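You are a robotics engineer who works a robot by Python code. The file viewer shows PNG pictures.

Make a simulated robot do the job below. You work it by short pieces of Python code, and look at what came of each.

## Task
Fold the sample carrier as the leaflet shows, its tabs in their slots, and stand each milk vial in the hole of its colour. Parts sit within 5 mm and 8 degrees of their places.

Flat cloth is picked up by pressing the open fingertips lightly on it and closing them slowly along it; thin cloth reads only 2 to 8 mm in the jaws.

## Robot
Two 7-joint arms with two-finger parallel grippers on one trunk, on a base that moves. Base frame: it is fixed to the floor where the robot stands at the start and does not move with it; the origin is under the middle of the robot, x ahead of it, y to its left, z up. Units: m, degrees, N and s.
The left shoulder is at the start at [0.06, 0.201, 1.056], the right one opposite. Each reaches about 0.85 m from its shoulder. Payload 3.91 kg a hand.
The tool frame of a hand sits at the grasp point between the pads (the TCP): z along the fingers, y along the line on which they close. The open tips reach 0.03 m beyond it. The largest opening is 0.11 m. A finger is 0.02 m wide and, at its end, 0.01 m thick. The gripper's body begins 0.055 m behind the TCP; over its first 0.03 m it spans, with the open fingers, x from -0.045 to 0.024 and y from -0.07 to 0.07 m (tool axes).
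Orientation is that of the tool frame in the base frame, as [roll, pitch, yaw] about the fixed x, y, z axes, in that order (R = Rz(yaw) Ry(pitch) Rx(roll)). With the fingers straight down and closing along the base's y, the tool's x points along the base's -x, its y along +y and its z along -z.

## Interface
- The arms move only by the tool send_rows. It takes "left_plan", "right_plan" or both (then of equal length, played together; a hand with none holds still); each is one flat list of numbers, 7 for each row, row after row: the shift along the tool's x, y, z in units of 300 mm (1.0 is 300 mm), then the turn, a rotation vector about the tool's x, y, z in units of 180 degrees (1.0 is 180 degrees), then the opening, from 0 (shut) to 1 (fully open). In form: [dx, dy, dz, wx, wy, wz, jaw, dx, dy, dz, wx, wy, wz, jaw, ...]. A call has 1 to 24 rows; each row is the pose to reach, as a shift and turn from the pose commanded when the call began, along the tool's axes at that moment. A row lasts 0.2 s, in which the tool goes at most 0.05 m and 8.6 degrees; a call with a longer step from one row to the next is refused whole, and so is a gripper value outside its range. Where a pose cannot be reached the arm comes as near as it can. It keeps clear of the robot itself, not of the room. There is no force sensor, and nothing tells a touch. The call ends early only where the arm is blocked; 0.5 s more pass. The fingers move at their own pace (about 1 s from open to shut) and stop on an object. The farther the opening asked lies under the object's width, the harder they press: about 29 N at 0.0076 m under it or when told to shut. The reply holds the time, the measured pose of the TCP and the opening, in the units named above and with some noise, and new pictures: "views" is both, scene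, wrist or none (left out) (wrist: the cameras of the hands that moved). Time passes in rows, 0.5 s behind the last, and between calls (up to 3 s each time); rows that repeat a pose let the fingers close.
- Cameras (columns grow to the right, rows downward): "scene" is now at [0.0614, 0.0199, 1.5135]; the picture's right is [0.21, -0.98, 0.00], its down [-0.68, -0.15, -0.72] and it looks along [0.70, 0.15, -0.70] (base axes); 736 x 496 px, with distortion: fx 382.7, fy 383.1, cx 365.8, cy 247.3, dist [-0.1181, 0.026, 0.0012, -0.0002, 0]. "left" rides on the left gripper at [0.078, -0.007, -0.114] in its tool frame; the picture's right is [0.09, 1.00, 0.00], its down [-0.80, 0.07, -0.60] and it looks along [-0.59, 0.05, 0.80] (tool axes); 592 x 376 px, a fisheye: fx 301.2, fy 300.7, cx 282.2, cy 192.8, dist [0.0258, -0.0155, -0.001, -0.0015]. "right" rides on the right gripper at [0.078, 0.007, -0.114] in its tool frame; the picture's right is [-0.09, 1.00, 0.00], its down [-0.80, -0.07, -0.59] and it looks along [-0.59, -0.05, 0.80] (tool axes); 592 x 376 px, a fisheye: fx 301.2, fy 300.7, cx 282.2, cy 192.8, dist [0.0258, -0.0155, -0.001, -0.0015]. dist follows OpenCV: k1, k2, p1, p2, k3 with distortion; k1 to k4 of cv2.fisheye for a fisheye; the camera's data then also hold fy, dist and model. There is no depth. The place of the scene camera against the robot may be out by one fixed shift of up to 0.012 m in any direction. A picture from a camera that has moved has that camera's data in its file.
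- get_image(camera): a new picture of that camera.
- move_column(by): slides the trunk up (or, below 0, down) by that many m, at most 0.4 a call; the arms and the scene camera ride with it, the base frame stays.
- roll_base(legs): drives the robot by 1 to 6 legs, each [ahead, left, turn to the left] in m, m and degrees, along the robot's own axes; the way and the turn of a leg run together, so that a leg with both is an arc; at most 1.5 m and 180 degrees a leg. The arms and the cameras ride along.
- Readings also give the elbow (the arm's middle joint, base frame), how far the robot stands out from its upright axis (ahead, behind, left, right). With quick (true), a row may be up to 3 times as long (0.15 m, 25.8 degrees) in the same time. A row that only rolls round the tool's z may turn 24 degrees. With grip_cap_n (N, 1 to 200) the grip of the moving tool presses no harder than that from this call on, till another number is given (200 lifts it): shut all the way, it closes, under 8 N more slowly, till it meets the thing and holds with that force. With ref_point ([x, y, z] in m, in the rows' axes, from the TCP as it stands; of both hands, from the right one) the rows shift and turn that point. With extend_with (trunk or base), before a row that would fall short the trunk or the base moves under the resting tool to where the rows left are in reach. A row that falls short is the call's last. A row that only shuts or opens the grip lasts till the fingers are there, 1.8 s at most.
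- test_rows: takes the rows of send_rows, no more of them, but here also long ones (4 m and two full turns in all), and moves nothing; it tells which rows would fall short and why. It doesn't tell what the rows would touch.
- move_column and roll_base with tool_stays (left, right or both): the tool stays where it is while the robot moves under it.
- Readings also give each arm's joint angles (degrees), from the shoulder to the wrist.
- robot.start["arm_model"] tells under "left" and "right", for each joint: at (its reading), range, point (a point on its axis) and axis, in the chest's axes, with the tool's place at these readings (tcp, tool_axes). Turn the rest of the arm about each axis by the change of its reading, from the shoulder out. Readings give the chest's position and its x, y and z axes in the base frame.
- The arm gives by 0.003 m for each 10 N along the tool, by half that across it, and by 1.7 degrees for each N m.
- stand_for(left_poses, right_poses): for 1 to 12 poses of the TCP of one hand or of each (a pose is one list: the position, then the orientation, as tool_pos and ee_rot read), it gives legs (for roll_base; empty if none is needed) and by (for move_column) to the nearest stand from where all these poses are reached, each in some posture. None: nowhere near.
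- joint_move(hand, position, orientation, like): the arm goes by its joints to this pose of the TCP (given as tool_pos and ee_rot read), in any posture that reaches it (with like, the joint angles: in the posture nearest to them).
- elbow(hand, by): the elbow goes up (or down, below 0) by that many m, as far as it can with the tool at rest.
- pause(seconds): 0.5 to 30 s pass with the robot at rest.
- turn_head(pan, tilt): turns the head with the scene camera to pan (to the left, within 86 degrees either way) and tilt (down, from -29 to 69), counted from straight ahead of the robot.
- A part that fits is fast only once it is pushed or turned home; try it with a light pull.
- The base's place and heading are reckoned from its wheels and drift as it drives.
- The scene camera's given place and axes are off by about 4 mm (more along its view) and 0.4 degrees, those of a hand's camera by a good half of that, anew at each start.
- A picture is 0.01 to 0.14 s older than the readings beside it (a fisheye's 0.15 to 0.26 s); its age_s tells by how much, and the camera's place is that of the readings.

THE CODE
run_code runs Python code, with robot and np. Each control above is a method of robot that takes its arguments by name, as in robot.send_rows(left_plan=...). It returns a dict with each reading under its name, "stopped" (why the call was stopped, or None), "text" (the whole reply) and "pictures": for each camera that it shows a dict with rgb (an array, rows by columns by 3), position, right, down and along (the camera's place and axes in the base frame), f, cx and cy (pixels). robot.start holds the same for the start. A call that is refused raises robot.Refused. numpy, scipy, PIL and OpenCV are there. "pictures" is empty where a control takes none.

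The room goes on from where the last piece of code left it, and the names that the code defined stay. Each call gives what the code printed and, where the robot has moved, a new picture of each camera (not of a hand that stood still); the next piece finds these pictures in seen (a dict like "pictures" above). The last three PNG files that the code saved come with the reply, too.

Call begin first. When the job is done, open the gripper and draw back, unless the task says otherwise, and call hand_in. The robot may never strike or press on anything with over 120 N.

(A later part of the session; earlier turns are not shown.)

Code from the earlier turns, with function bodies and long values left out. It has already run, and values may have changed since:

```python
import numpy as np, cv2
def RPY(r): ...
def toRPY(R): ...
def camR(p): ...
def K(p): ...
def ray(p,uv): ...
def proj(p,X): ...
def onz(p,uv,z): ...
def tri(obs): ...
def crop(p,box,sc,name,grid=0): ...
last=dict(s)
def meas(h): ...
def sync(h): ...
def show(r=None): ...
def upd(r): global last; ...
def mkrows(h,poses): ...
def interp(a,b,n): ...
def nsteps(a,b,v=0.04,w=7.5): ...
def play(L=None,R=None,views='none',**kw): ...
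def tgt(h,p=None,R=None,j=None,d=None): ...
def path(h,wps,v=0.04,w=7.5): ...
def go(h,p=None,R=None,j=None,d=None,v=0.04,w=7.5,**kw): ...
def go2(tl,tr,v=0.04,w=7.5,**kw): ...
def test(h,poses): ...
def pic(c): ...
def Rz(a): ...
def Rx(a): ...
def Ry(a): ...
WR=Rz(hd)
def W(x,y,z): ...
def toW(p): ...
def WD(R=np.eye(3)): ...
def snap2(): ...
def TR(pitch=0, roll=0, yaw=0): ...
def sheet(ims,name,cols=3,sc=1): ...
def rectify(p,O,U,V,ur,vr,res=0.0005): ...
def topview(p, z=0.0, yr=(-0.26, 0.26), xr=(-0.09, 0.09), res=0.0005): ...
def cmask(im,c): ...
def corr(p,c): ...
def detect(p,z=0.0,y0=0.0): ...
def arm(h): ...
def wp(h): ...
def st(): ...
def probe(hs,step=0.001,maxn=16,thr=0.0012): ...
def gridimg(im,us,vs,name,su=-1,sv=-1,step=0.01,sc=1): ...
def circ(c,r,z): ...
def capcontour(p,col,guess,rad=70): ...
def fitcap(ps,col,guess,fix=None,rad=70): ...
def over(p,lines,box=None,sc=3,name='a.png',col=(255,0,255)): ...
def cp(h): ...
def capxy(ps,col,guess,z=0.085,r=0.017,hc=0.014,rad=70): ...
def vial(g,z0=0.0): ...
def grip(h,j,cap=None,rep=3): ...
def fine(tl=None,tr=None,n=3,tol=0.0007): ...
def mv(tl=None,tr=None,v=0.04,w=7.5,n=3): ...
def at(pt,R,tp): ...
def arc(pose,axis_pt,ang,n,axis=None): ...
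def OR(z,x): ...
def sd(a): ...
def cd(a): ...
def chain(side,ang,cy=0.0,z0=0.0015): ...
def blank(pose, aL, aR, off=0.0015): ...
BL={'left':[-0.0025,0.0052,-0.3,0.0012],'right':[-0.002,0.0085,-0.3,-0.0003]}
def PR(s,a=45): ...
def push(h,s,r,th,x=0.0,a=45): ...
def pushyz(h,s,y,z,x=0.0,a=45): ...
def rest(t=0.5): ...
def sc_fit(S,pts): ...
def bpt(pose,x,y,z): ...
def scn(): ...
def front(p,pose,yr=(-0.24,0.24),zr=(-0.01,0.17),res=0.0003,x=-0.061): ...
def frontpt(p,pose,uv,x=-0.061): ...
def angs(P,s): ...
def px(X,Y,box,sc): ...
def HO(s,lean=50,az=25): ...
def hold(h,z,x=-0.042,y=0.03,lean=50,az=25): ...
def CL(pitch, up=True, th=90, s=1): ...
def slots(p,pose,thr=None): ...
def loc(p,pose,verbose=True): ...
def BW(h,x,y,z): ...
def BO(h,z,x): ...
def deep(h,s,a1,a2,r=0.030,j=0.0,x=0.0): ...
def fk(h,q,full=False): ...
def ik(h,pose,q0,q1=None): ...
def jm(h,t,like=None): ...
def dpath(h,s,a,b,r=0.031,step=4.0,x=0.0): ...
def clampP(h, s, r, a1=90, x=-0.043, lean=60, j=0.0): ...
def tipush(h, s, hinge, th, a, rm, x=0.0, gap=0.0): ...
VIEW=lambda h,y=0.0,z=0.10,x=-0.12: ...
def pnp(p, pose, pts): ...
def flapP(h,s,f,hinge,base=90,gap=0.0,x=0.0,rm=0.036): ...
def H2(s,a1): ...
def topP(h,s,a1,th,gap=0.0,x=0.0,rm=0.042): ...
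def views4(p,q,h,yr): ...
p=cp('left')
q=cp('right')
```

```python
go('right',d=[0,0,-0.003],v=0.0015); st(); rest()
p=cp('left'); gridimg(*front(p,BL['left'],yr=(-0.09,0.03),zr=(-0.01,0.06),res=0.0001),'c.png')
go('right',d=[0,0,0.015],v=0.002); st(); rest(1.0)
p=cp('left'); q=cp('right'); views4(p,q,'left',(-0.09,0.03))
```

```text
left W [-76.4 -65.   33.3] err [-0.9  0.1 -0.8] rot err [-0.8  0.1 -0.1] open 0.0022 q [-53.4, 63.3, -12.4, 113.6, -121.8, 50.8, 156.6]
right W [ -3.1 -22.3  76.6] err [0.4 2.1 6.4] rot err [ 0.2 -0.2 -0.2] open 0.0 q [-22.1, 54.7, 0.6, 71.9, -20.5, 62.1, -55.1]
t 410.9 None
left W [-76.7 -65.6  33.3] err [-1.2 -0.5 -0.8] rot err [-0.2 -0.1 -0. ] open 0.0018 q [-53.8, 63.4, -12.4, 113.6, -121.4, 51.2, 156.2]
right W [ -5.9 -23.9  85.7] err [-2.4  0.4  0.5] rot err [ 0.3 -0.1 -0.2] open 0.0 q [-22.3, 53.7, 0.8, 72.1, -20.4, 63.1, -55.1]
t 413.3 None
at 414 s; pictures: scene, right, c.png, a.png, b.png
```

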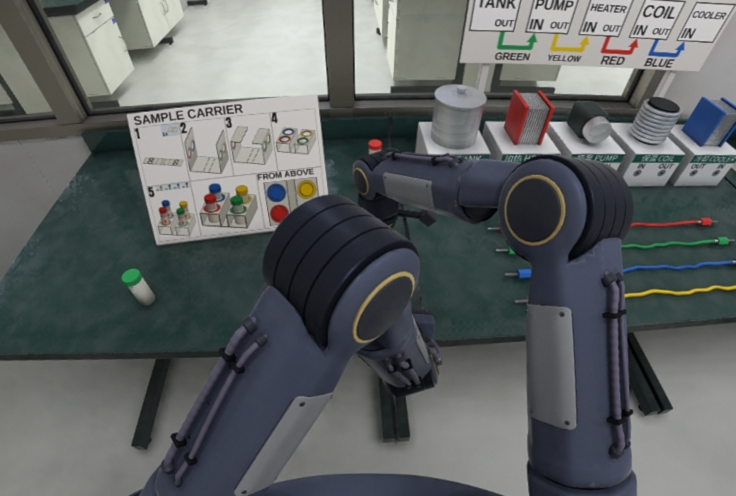

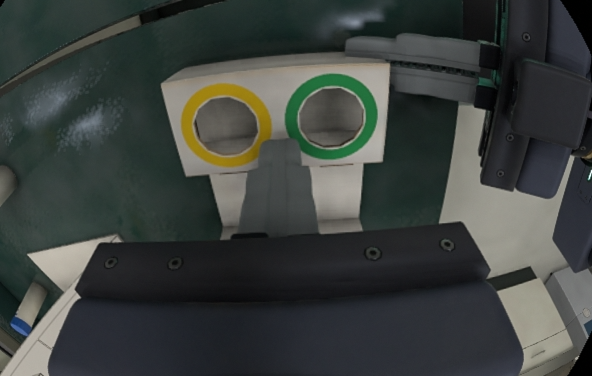

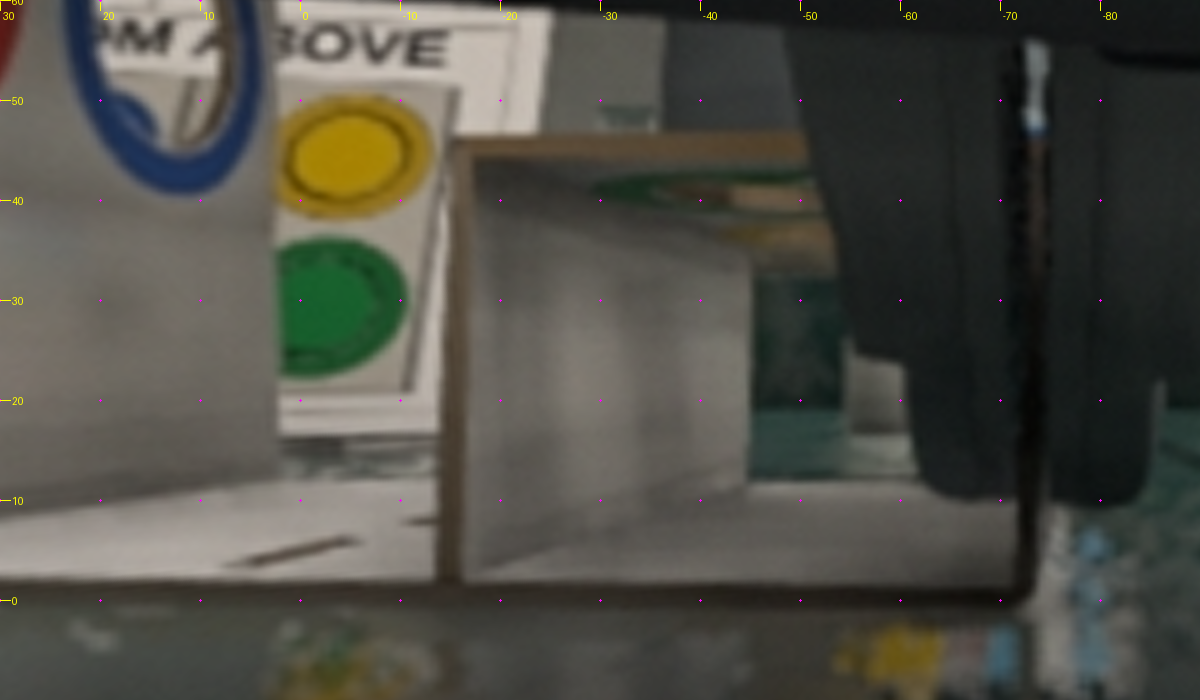

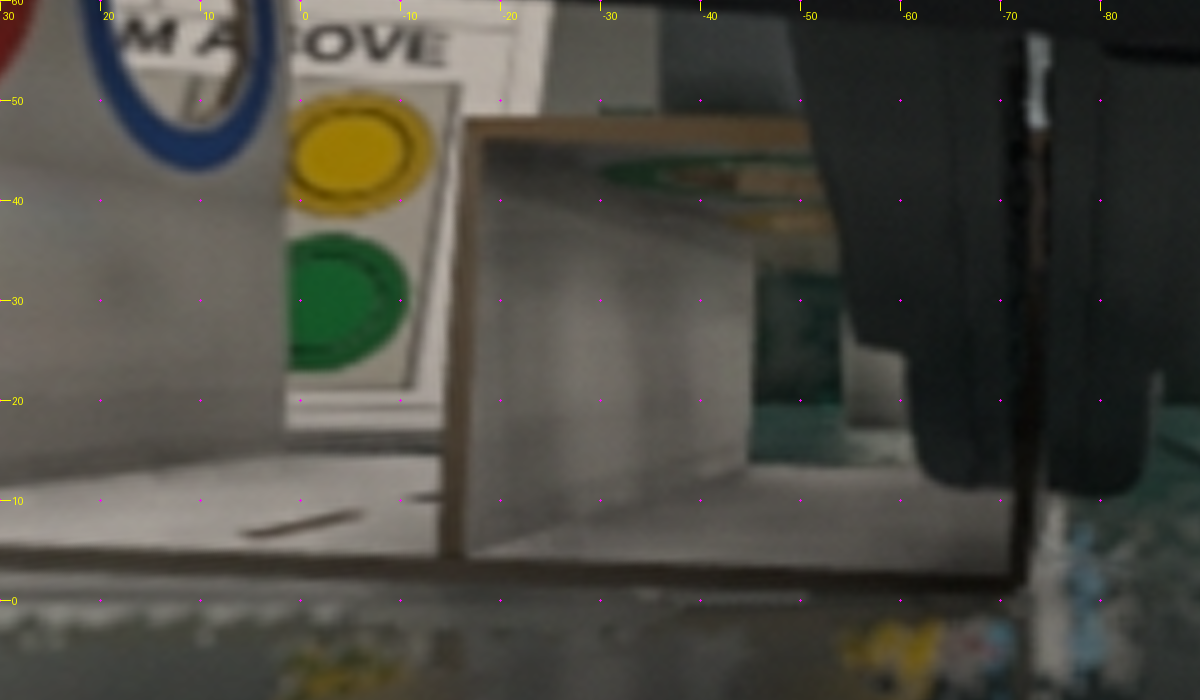

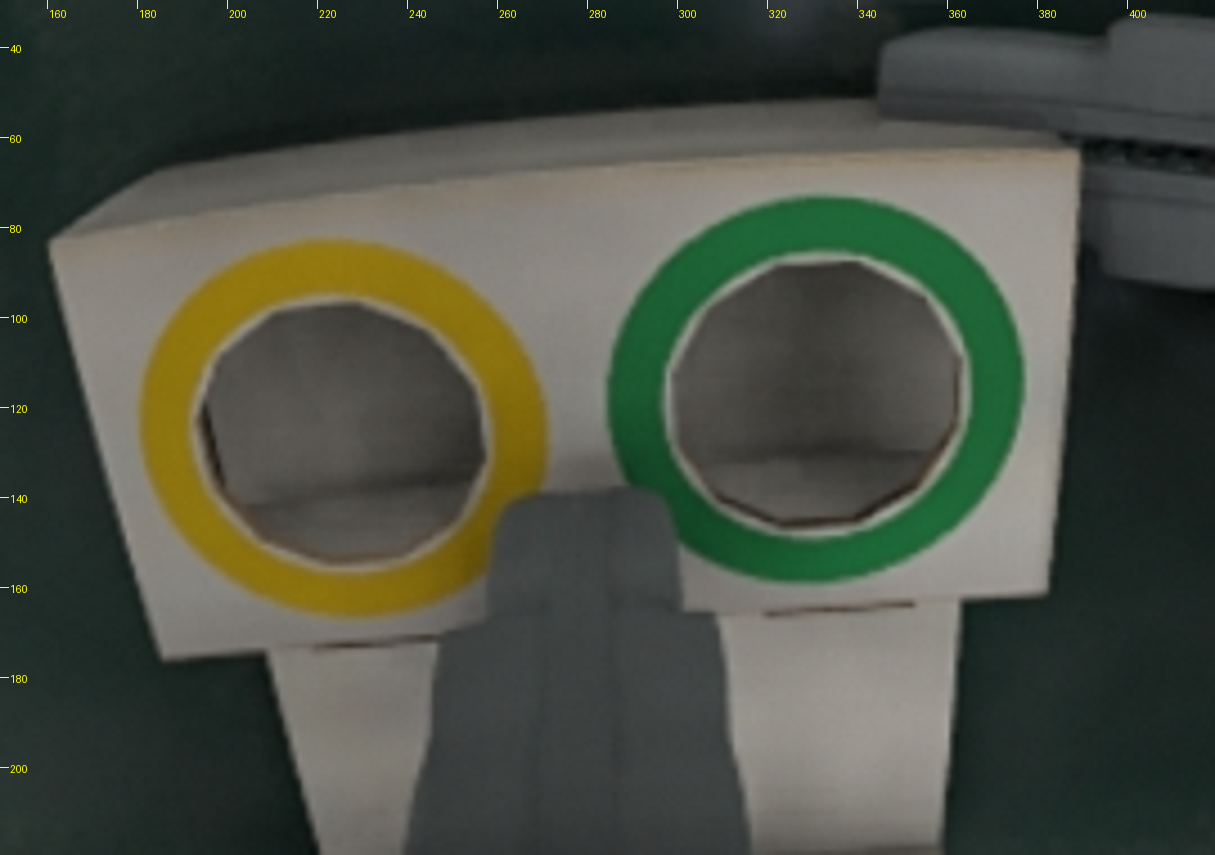

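```python
play(L=[clampP('left',-1,0.018,a1=a,x=-0.045) for a in(87.5,89)])
go('right',d=[0,0,0.04],v=0.015)
grip('left',0.2,rep=3); sync('left')
play(L=path('left',[clampP('left',-1,0.042,a1=89,x=-0.09,j=0.2)],v=0.01))
mv(VIEW('left',z=0.075),None,n=0); rest(); p=cp('left'); S=scn()
BL['scene']=loc(S,BL['scene'])
gridimg(*front(p,BL['left'],yr=(-0.10,0.10),zr=(-0.01,0.12),res=0.00016),'a.png')
```

```text
loc 3 [-2.84  6.42 -1.51] res 0.5
at 421 s; pictures: scene, right, left, a.png
```

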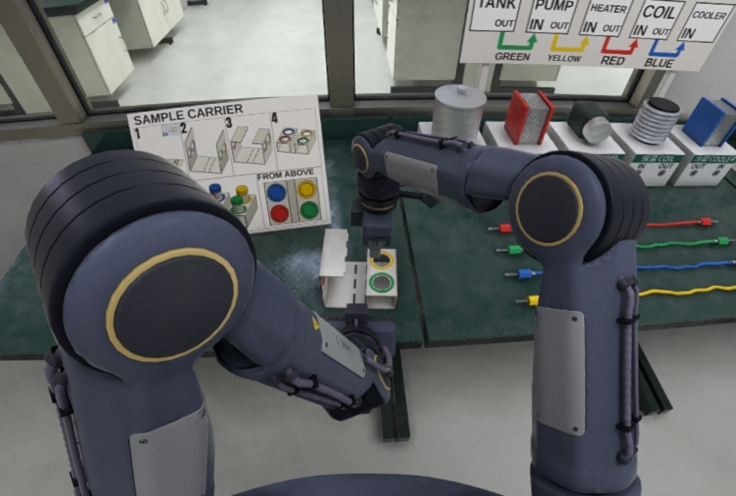

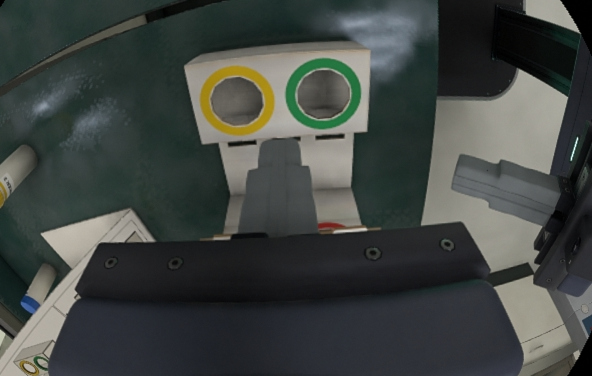

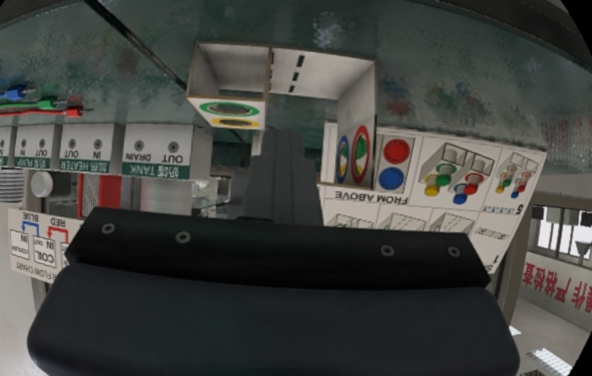

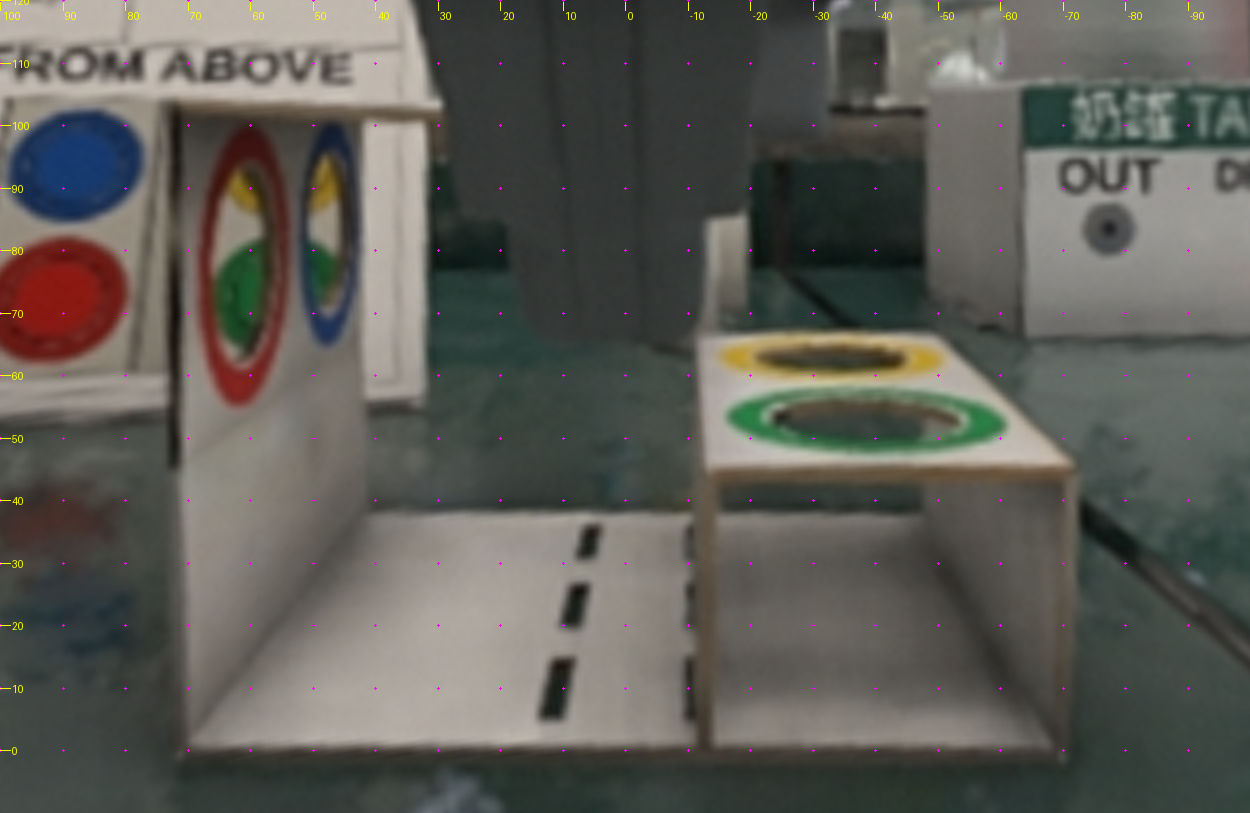

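```python
BL['left']=[-0.003,0.0068,-1.3,0.0012]; BL['right']=[-0.0028,0.0080,-1.3,-0.0003]
mv(hold('left',0.15,x=-0.13,y=0.18,lean=45,az=10),tgt('right',W(-0.06,-0.2,0.2),TR(10,0,30),0),n=0)
w2=topP('left',1,90,90,gap=0.04,x=0.0); w1=(w2[0]+WR@np.array([0,0.02,0.06]),w2[1],0)
midL=tgt('left',W(-0.07,0.21,0.2),TR(15,0,-35),0)
print(test('left',[midL,w1,w2]+[topP('left',1,90,th) for th in(90,120,150,180)]))
mv(midL,hold('right',0.13,x=-0.13,y=-0.15,lean=45,az=10),n=0); st()
mv(w1,VIEW('right',z=0.075),n=0); rest(); q=cp('right'); st(); print(toW(last['left_elbow']),toW(last['right_elbow']))
gridimg(*front(q,BL['right'],yr=(-0.10,0.10),zr=(-0.01,0.12),res=0.00016),'a.png')
```

```text
every row is in reach
left W [-69.9 207.7 200.9] err [ 0.1 -2.3  0.9] rot err [-0.1  0.2 -0.1] open 0.0001 q [-34.8, 19.8, -40.1, 97.7, 2.6, 54.2, -40.7]
right W [-146.  -144.   157.4] err [ 0.8  0.5 -0.9] rot err [-0. -0. -0.] open 0.0 q [-56.4, 8.7, -38.2, 139.3, -111.3, 17.2, 108.6]
t 426.4 None
left W [ -1.1 166.2 175.5] err [-1.2  1.9  1.7] rot err [-0.1  0.   0.1] open 0.0001 q [-5.2, 37.5, -16.2, 73.9, 25.6, 74.2, -107.2]
right W [-143.1    7.2  100.6] err [-1.4 -0.8  0.2] rot err [ 0.3 -0.1 -0. ] open 0.0 q [-64.8, 44.8, -17.4, 128.7, -111.9, 43.2, 153.4]
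t 429.8 None
[-0.2896  0.2677  0.4653] [-0.3893 -0.0907  0.5054]
at 430 s; pictures: scene, right, left, a.png
```

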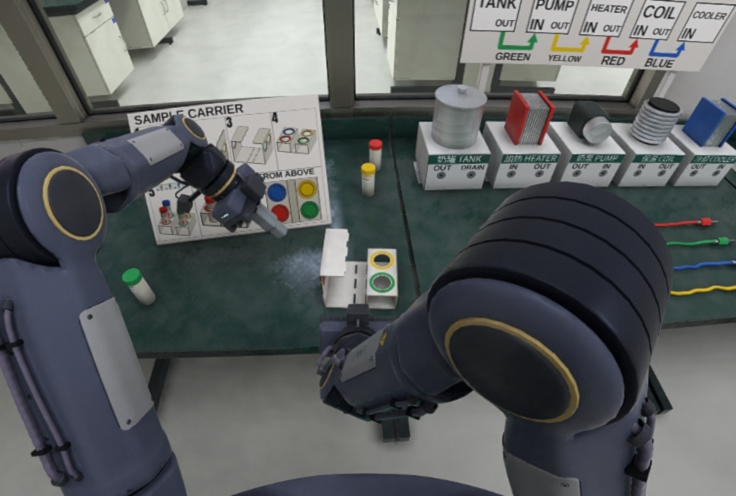

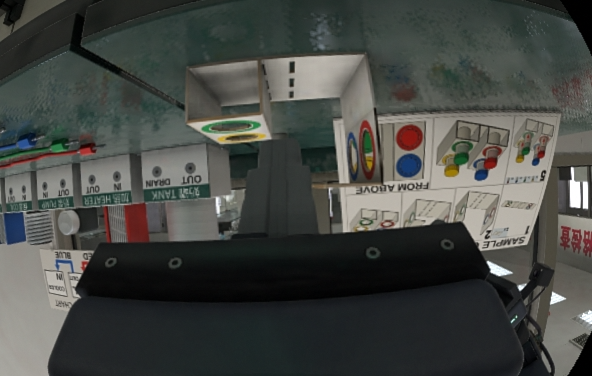

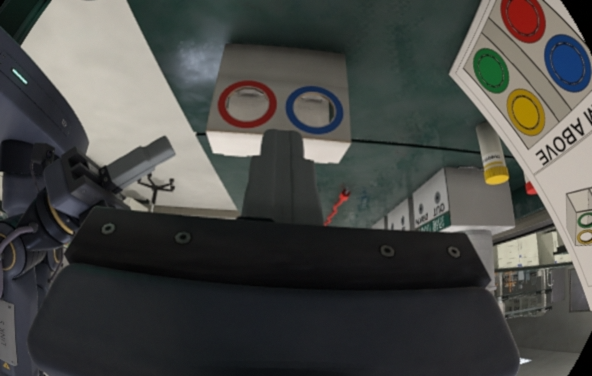

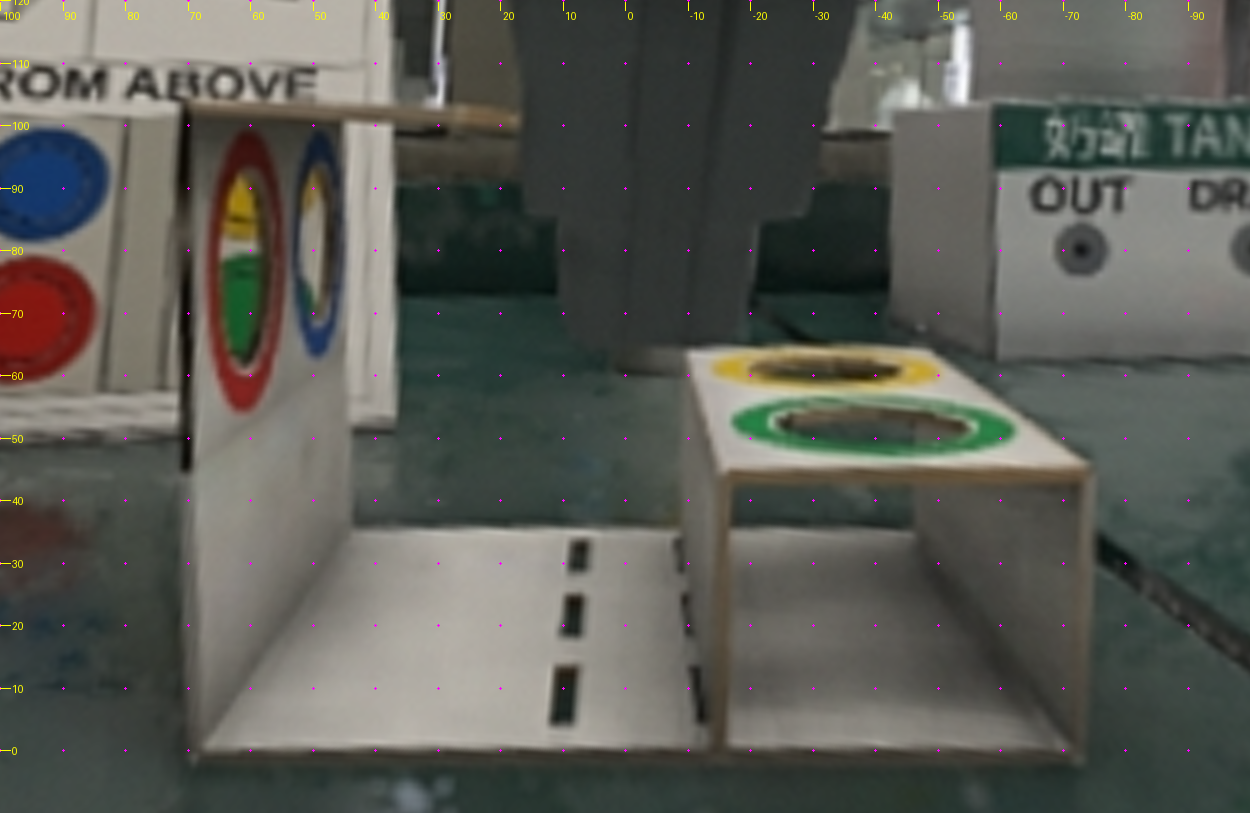

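```python
BL['right']=[-0.0028,0.0062,-1.3,-0.0003]
t=VIEW('right',z=0.11,x=-0.14); mv(None,t,n=0)
q0=np.array(last['right_joint angles']); q1,e=ik('right',t,[-30,40,22,128,-110,63,137],-25); print(np.round(q1),e)
print(max(np.linalg.norm(fk('right',q0+(q1-q0)*u)[0]-t[0]) for u in np.linspace(0,1,11)))
jm('right',t,q1); st()
c0=clampP('right',1,0.038,a1=89,x=-0.085,j=0.22); c1=clampP('right',1,0.019,a1=89,x=-0.045,j=0.22)
mv(None,clampP('right',1,0.075,a1=89,x=-0.11,j=0.22),n=0)
mv(w2,c0,v=0.02); rest(); q=cp('right'); st()
over(q,blank(BL['right'],(89,0,92),(89,90,90)),(60,20,400,250),4,'a.png')
```

```text
[ -25.   42.   34.  130. -108.   73.  134.] 9.235182514684779e-05
0.020781166245946538
left W [ -1.1 166.  175.7] err [-1.2  1.7  1.9] rot err [-0.1  0.   0.1] open 0.0001 q [-5.2, 37.5, -16.2, 74.1, 25.6, 74.1, -107.3]
right W [-161.7    6.9  136.8] err [0. 0. 0.] rot err [0. 0. 0.] open 0.0 q [-26.5, 41.2, 32.1, 130.1, -107.7, 71.8, 134.3]
t 432.4 None
left W [  0.3 143.2 113.8] err [ 0.2 -1.1  0. ] rot err [0.3 0.1 0. ] open 0.0001 q [-4.5, 42.2, -14.3, 78.5, 26.5, 65.1, -109.9]
right W [-113.1   81.3   52.7] err [-1.  1.  0.] rot err [ 0.  -0.  -0.2] open 0.0238 q [-32.7, 65.0, 23.1, 112.3, -119.6, 78.1, 140.6]
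t 436.7 None
at 437 s; pictures: scene, right, left, a.png
```

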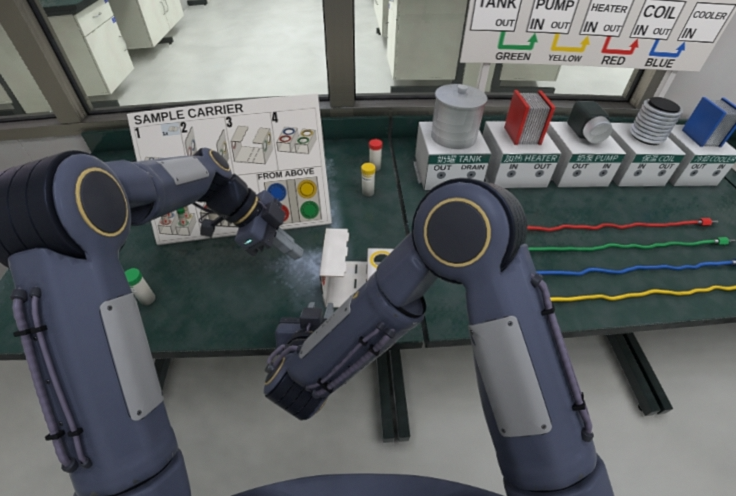

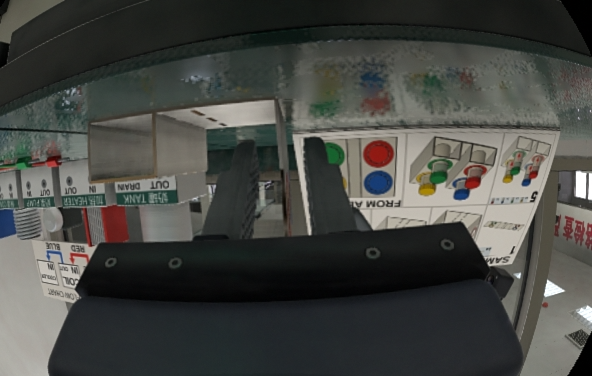

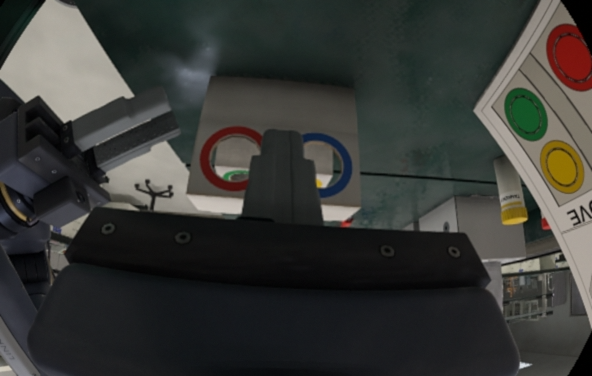

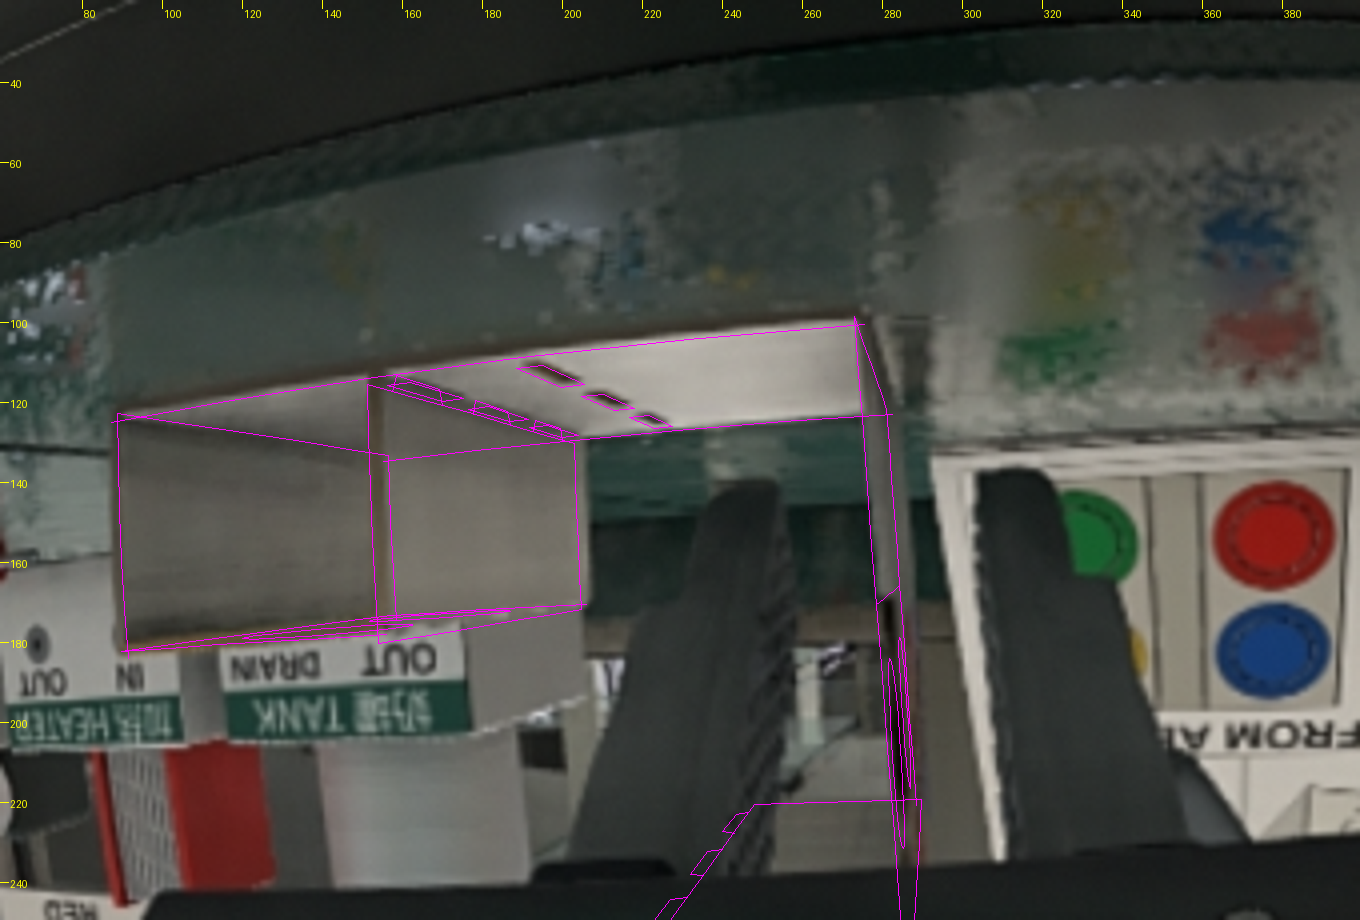

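```python
mv(None,c1,v=0.012); grip('right',0,cap=25,rep=4); st()
play(R=[clampP('right',1,0.019,a1=90,x=-0.045)])
sync('left')
play(L=path('left',[topP('left',1,90,91,gap=0.003)],v=0.01)+[topP('left',1,90,th) for th in list(range(92,170,4))+[171,174]]); st(); rest()
q=cp('right'); p=cp('left'); views4(q,p,'right',(-0.03,0.09))
```

```text
left W [  0.4 143.2 113.8] err [ 0.3 -1.2  0. ] rot err [0.3 0.1 0. ] open 0.0001 q [-4.5, 42.2, -14.3, 78.5, 26.5, 65.1, -109.9]
right W [-72.   79.3  33.7] err [ 0.5 -0.2 -0.1] rot err [-0.2  0.1 -0. ] open 0.0018 q [-29.9, 67.7, 20.0, 106.8, -123.8, 74.0, 138.5]
t 440.8 None
left W [-4.4 36.5 83.2] err [-2.1 -0.7 -0.5] rot err [-0.3 -0.1 -0.1] open 0.0001 q [-35.5, 54.4, -29.3, 75.5, 7.7, 59.1, -79.5]
right W [-71.4  76.3  33.2] err [ 0.7 -2.2 -0.5] rot err [-0.3 -0.1 -0.2] open 0.0018 q [-29.4, 67.7, 20.0, 107.2, -124.6, 73.7, 139.6]
t 448.0 None
at 448 s; pictures: scene, right, left, a.png, b.png
```

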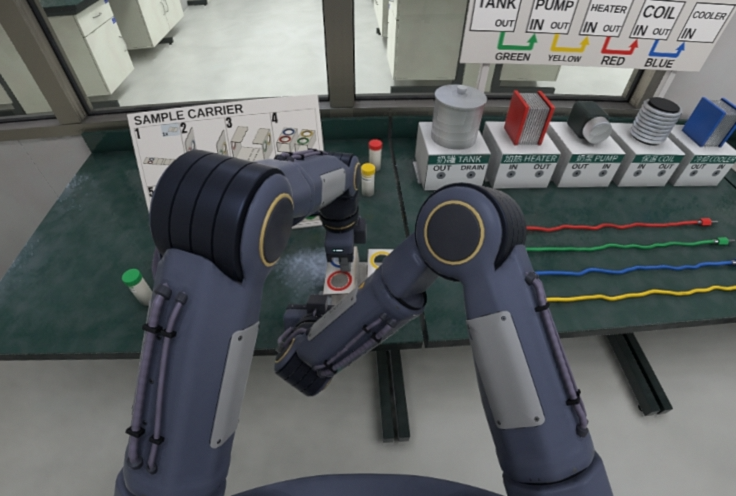

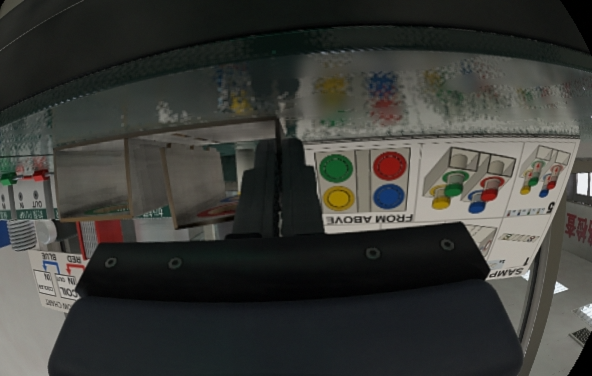

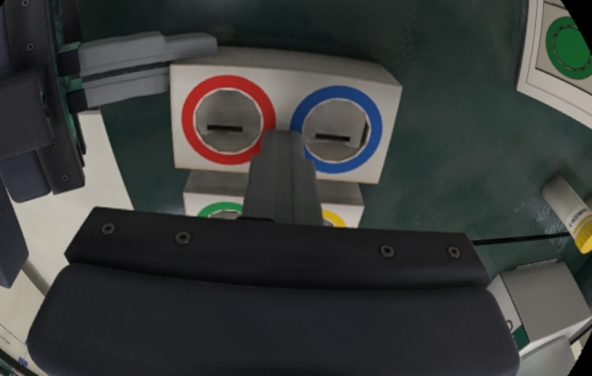

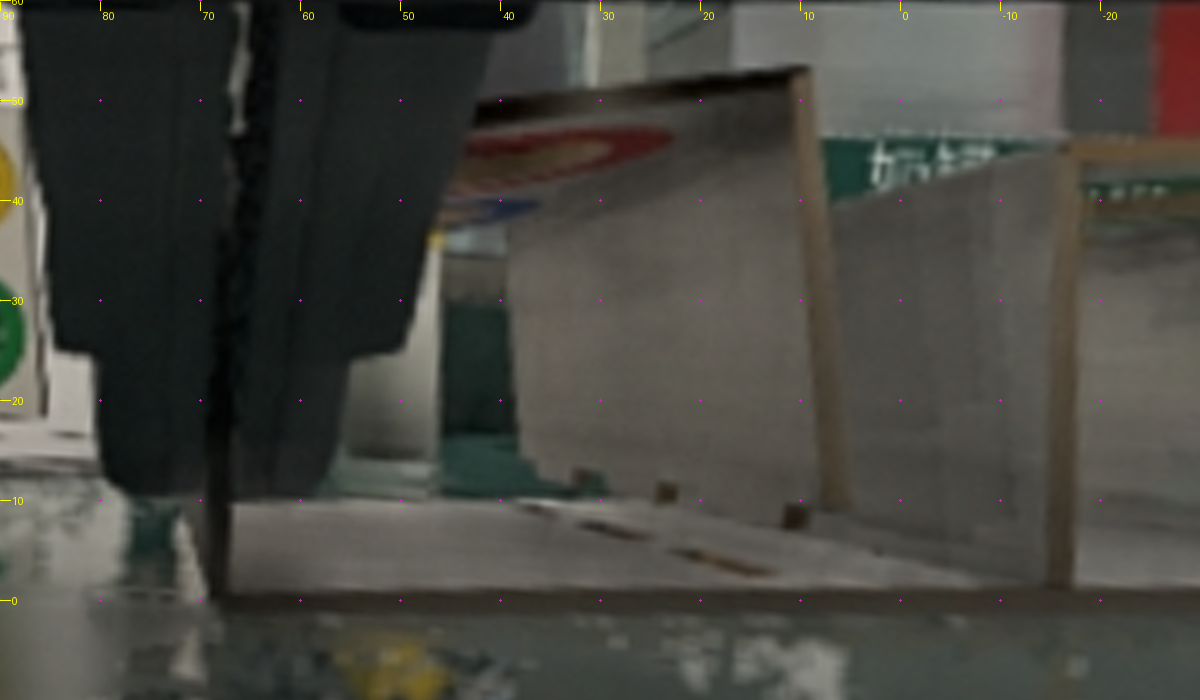

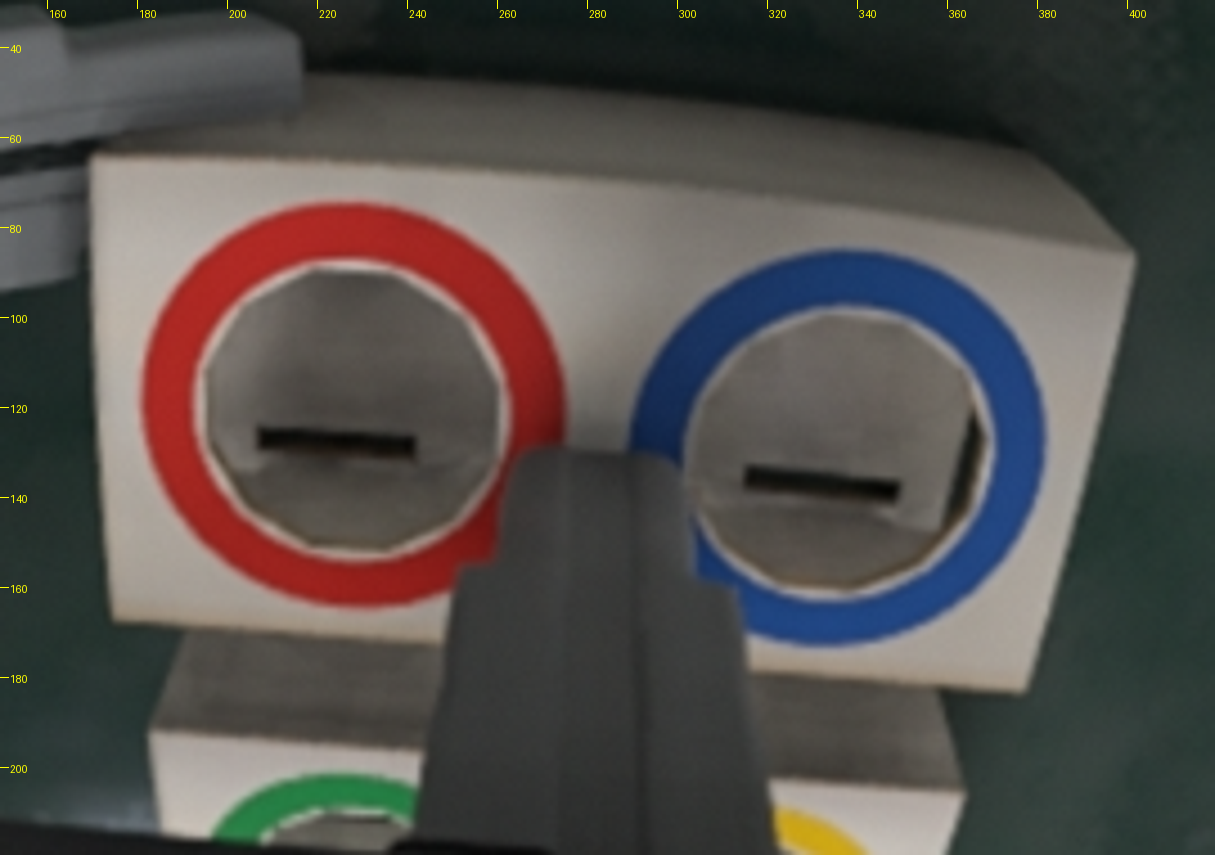

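```python
play(L=[topP('left',1,90,th) for th in(175.5,177,178)]); st(); rest()
q=cp('right'); p=cp('left'); views4(q,p,'right',(-0.03,0.09))
```

```text
left W [-1.9 34.7 81.2] err [ 0.4 -1.3  0.8] rot err [-0.5 -0.1 -0.2] open 0.0001 q [-36.0, 55.3, -29.8, 74.7, 7.1, 59.6, -78.6]
right W [-71.4  76.2  33.3] err [ 0.7 -2.3 -0.4] rot err [-0.2 -0.1 -0.3] open 0.0018 q [-29.4, 67.6, 20.0, 107.3, -124.6, 73.6, 139.7]
t 449.2 None
at 450 s; pictures: scene, left, a.png, b.png
```

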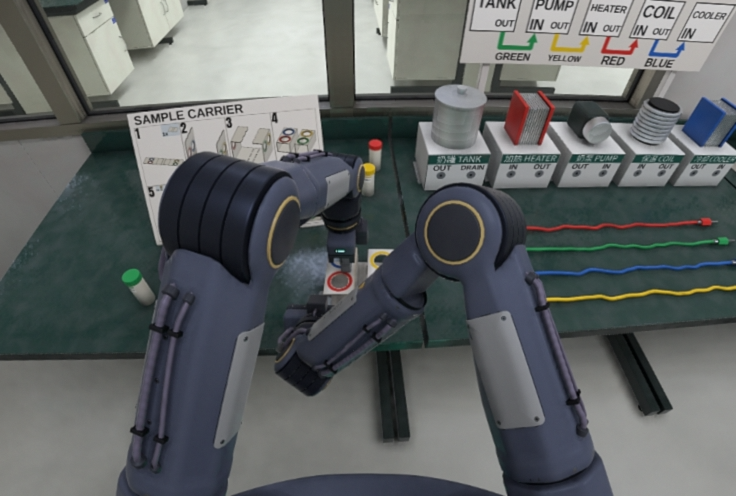

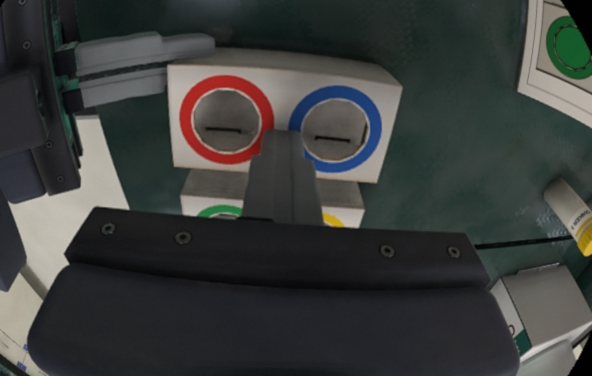

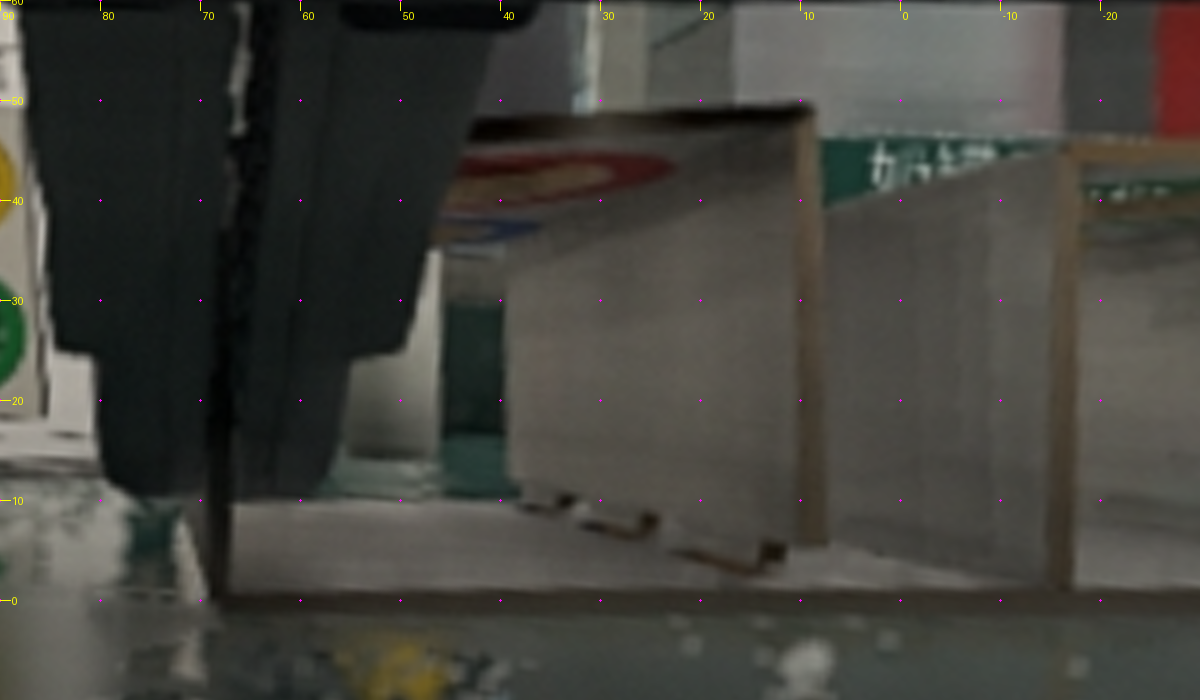

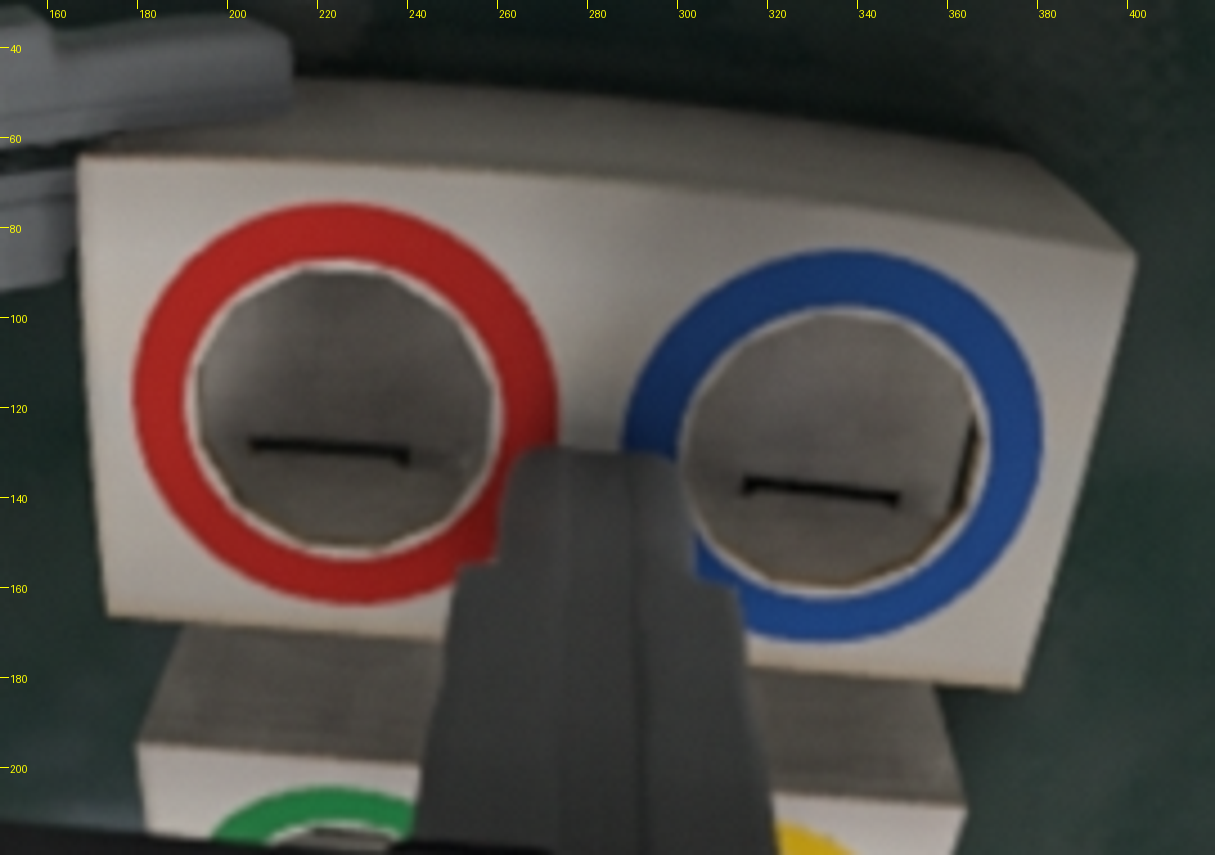

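```python
play(L=[topP('left',1,89,178),topP('left',1,89,178)],R=[clampP('right',1,0.019,a1=89,x=-0.045)]*2)
go('left',d=[0,0,-0.003],v=0.0015); st(); rest()
q=cp('right'); p=cp('left'); views4(q,p,'right',(-0.03,0.09))
```

```text
left W [-3.7 36.7 78.7] err [-1.4 -0.1  1.3] rot err [-0.5 -0.2 -0.2] open 0.0001 q [-35.9, 55.1, -29.8, 75.3, 7.0, 59.1, -78.7]
right W [-71.7  76.8  33.6] err [ 0.4 -2.3 -0.1] rot err [ 0.4  0.1 -0.4] open 0.0018 q [-29.6, 67.6, 20.1, 107.0, -124.0, 73.7, 139.0]
t 451.0 None
at 452 s; pictures: scene, a.png, b.png
```

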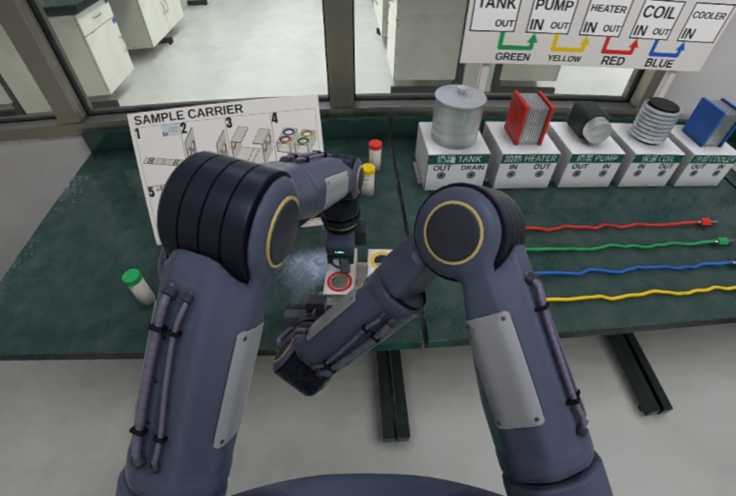

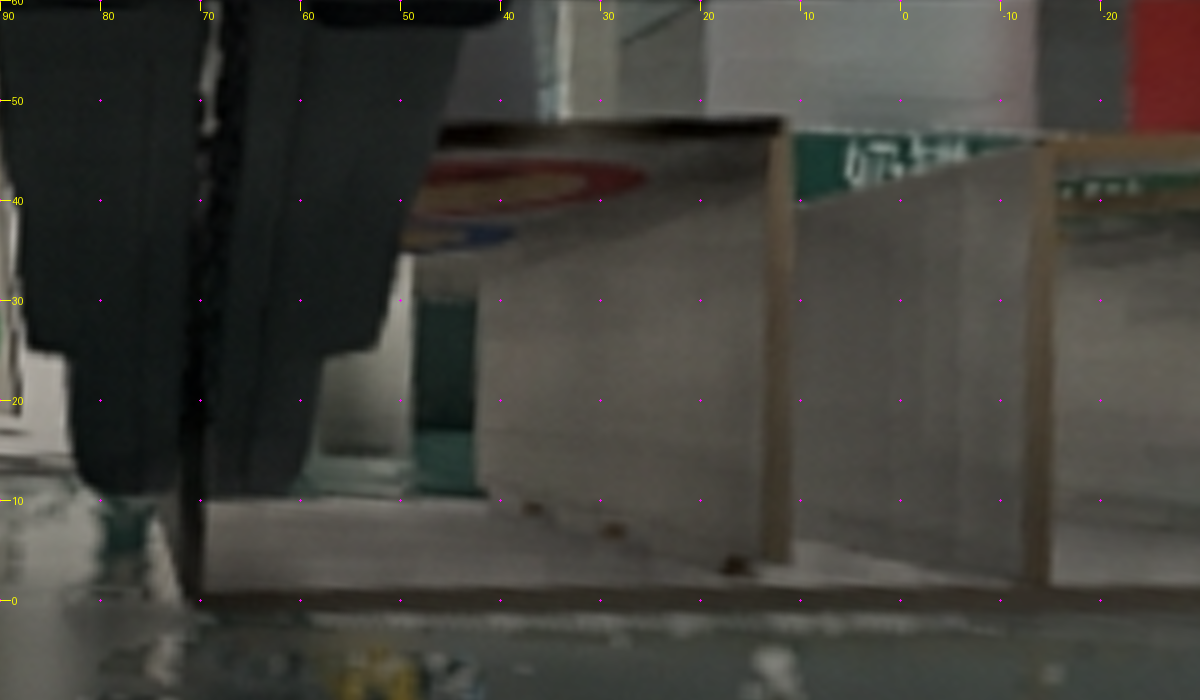

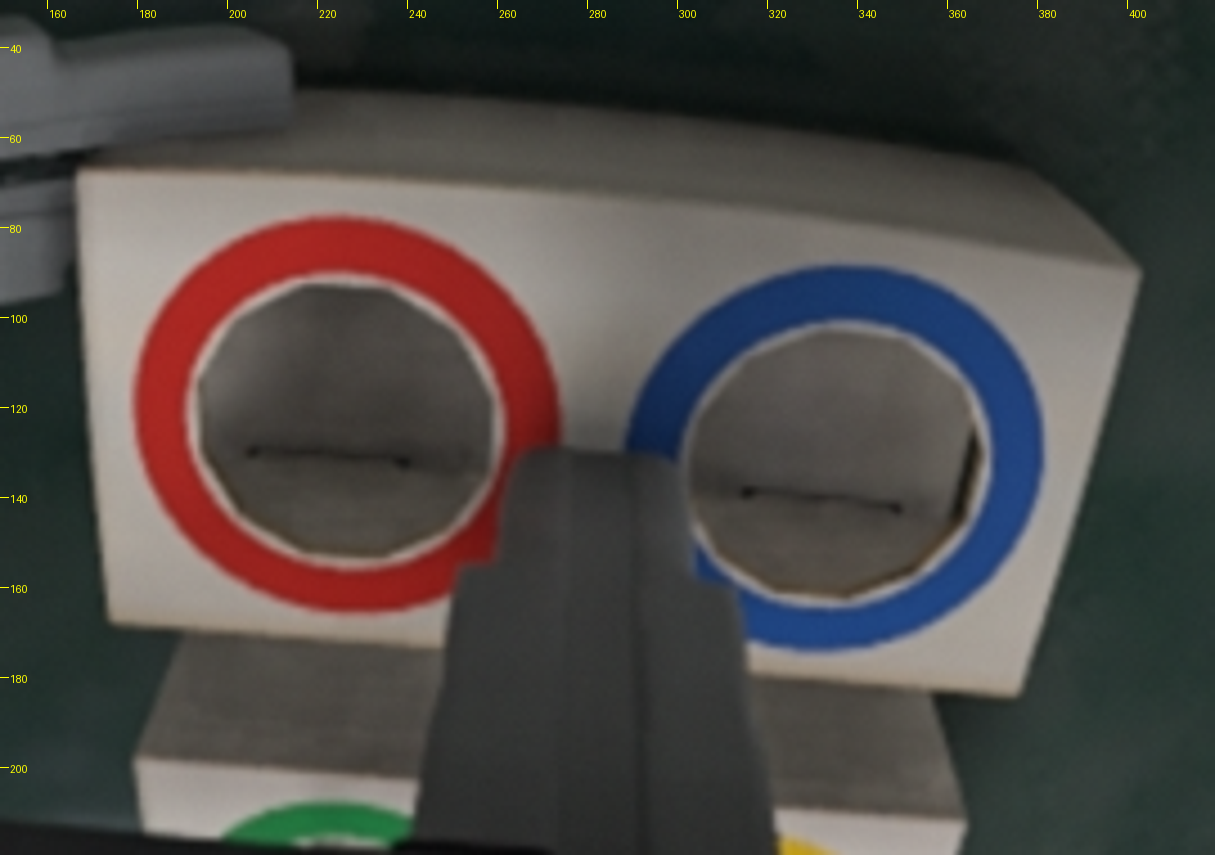

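```python
go('left',d=[0,0,-0.003],v=0.0015); st()
go('left',d=[0,0,-0.003],v=0.0015); st(); rest()
q=cp('right'); p=cp('left'); views4(q,p,'right',(-0.03,0.09))
```

```text
left W [-3.2 35.4 79. ] err [-0.9 -1.4  4.6] rot err [-0.4 -0.1 -0.1] open 0.0001 q [-35.8, 55.4, -29.7, 75.1, 7.0, 59.1, -78.6]
right W [-71.8  76.5  33.2] err [ 0.4 -2.6 -0.5] rot err [ 0.5 -0.  -0.1] open 0.0018 q [-29.5, 67.7, 20.0, 107.1, -124.4, 73.6, 139.3]
t 452.2 None
left W [-4.  36.9 77.7] err [-1.7  0.1  6.3] rot err [-0.3 -0.2 -0. ] open 0.0001 q [-35.9, 55.6, -29.8, 74.9, 6.8, 59.1, -78.4]
right W [-71.6  76.4  33.1] err [ 0.5 -2.7 -0.6] rot err [ 0.5 -0.  -0.4] open 0.0018 q [-29.4, 67.7, 20.0, 107.0, -124.4, 73.5, 139.3]
t 452.8 None
at 453 s; pictures: scene, a.png, b.png
```

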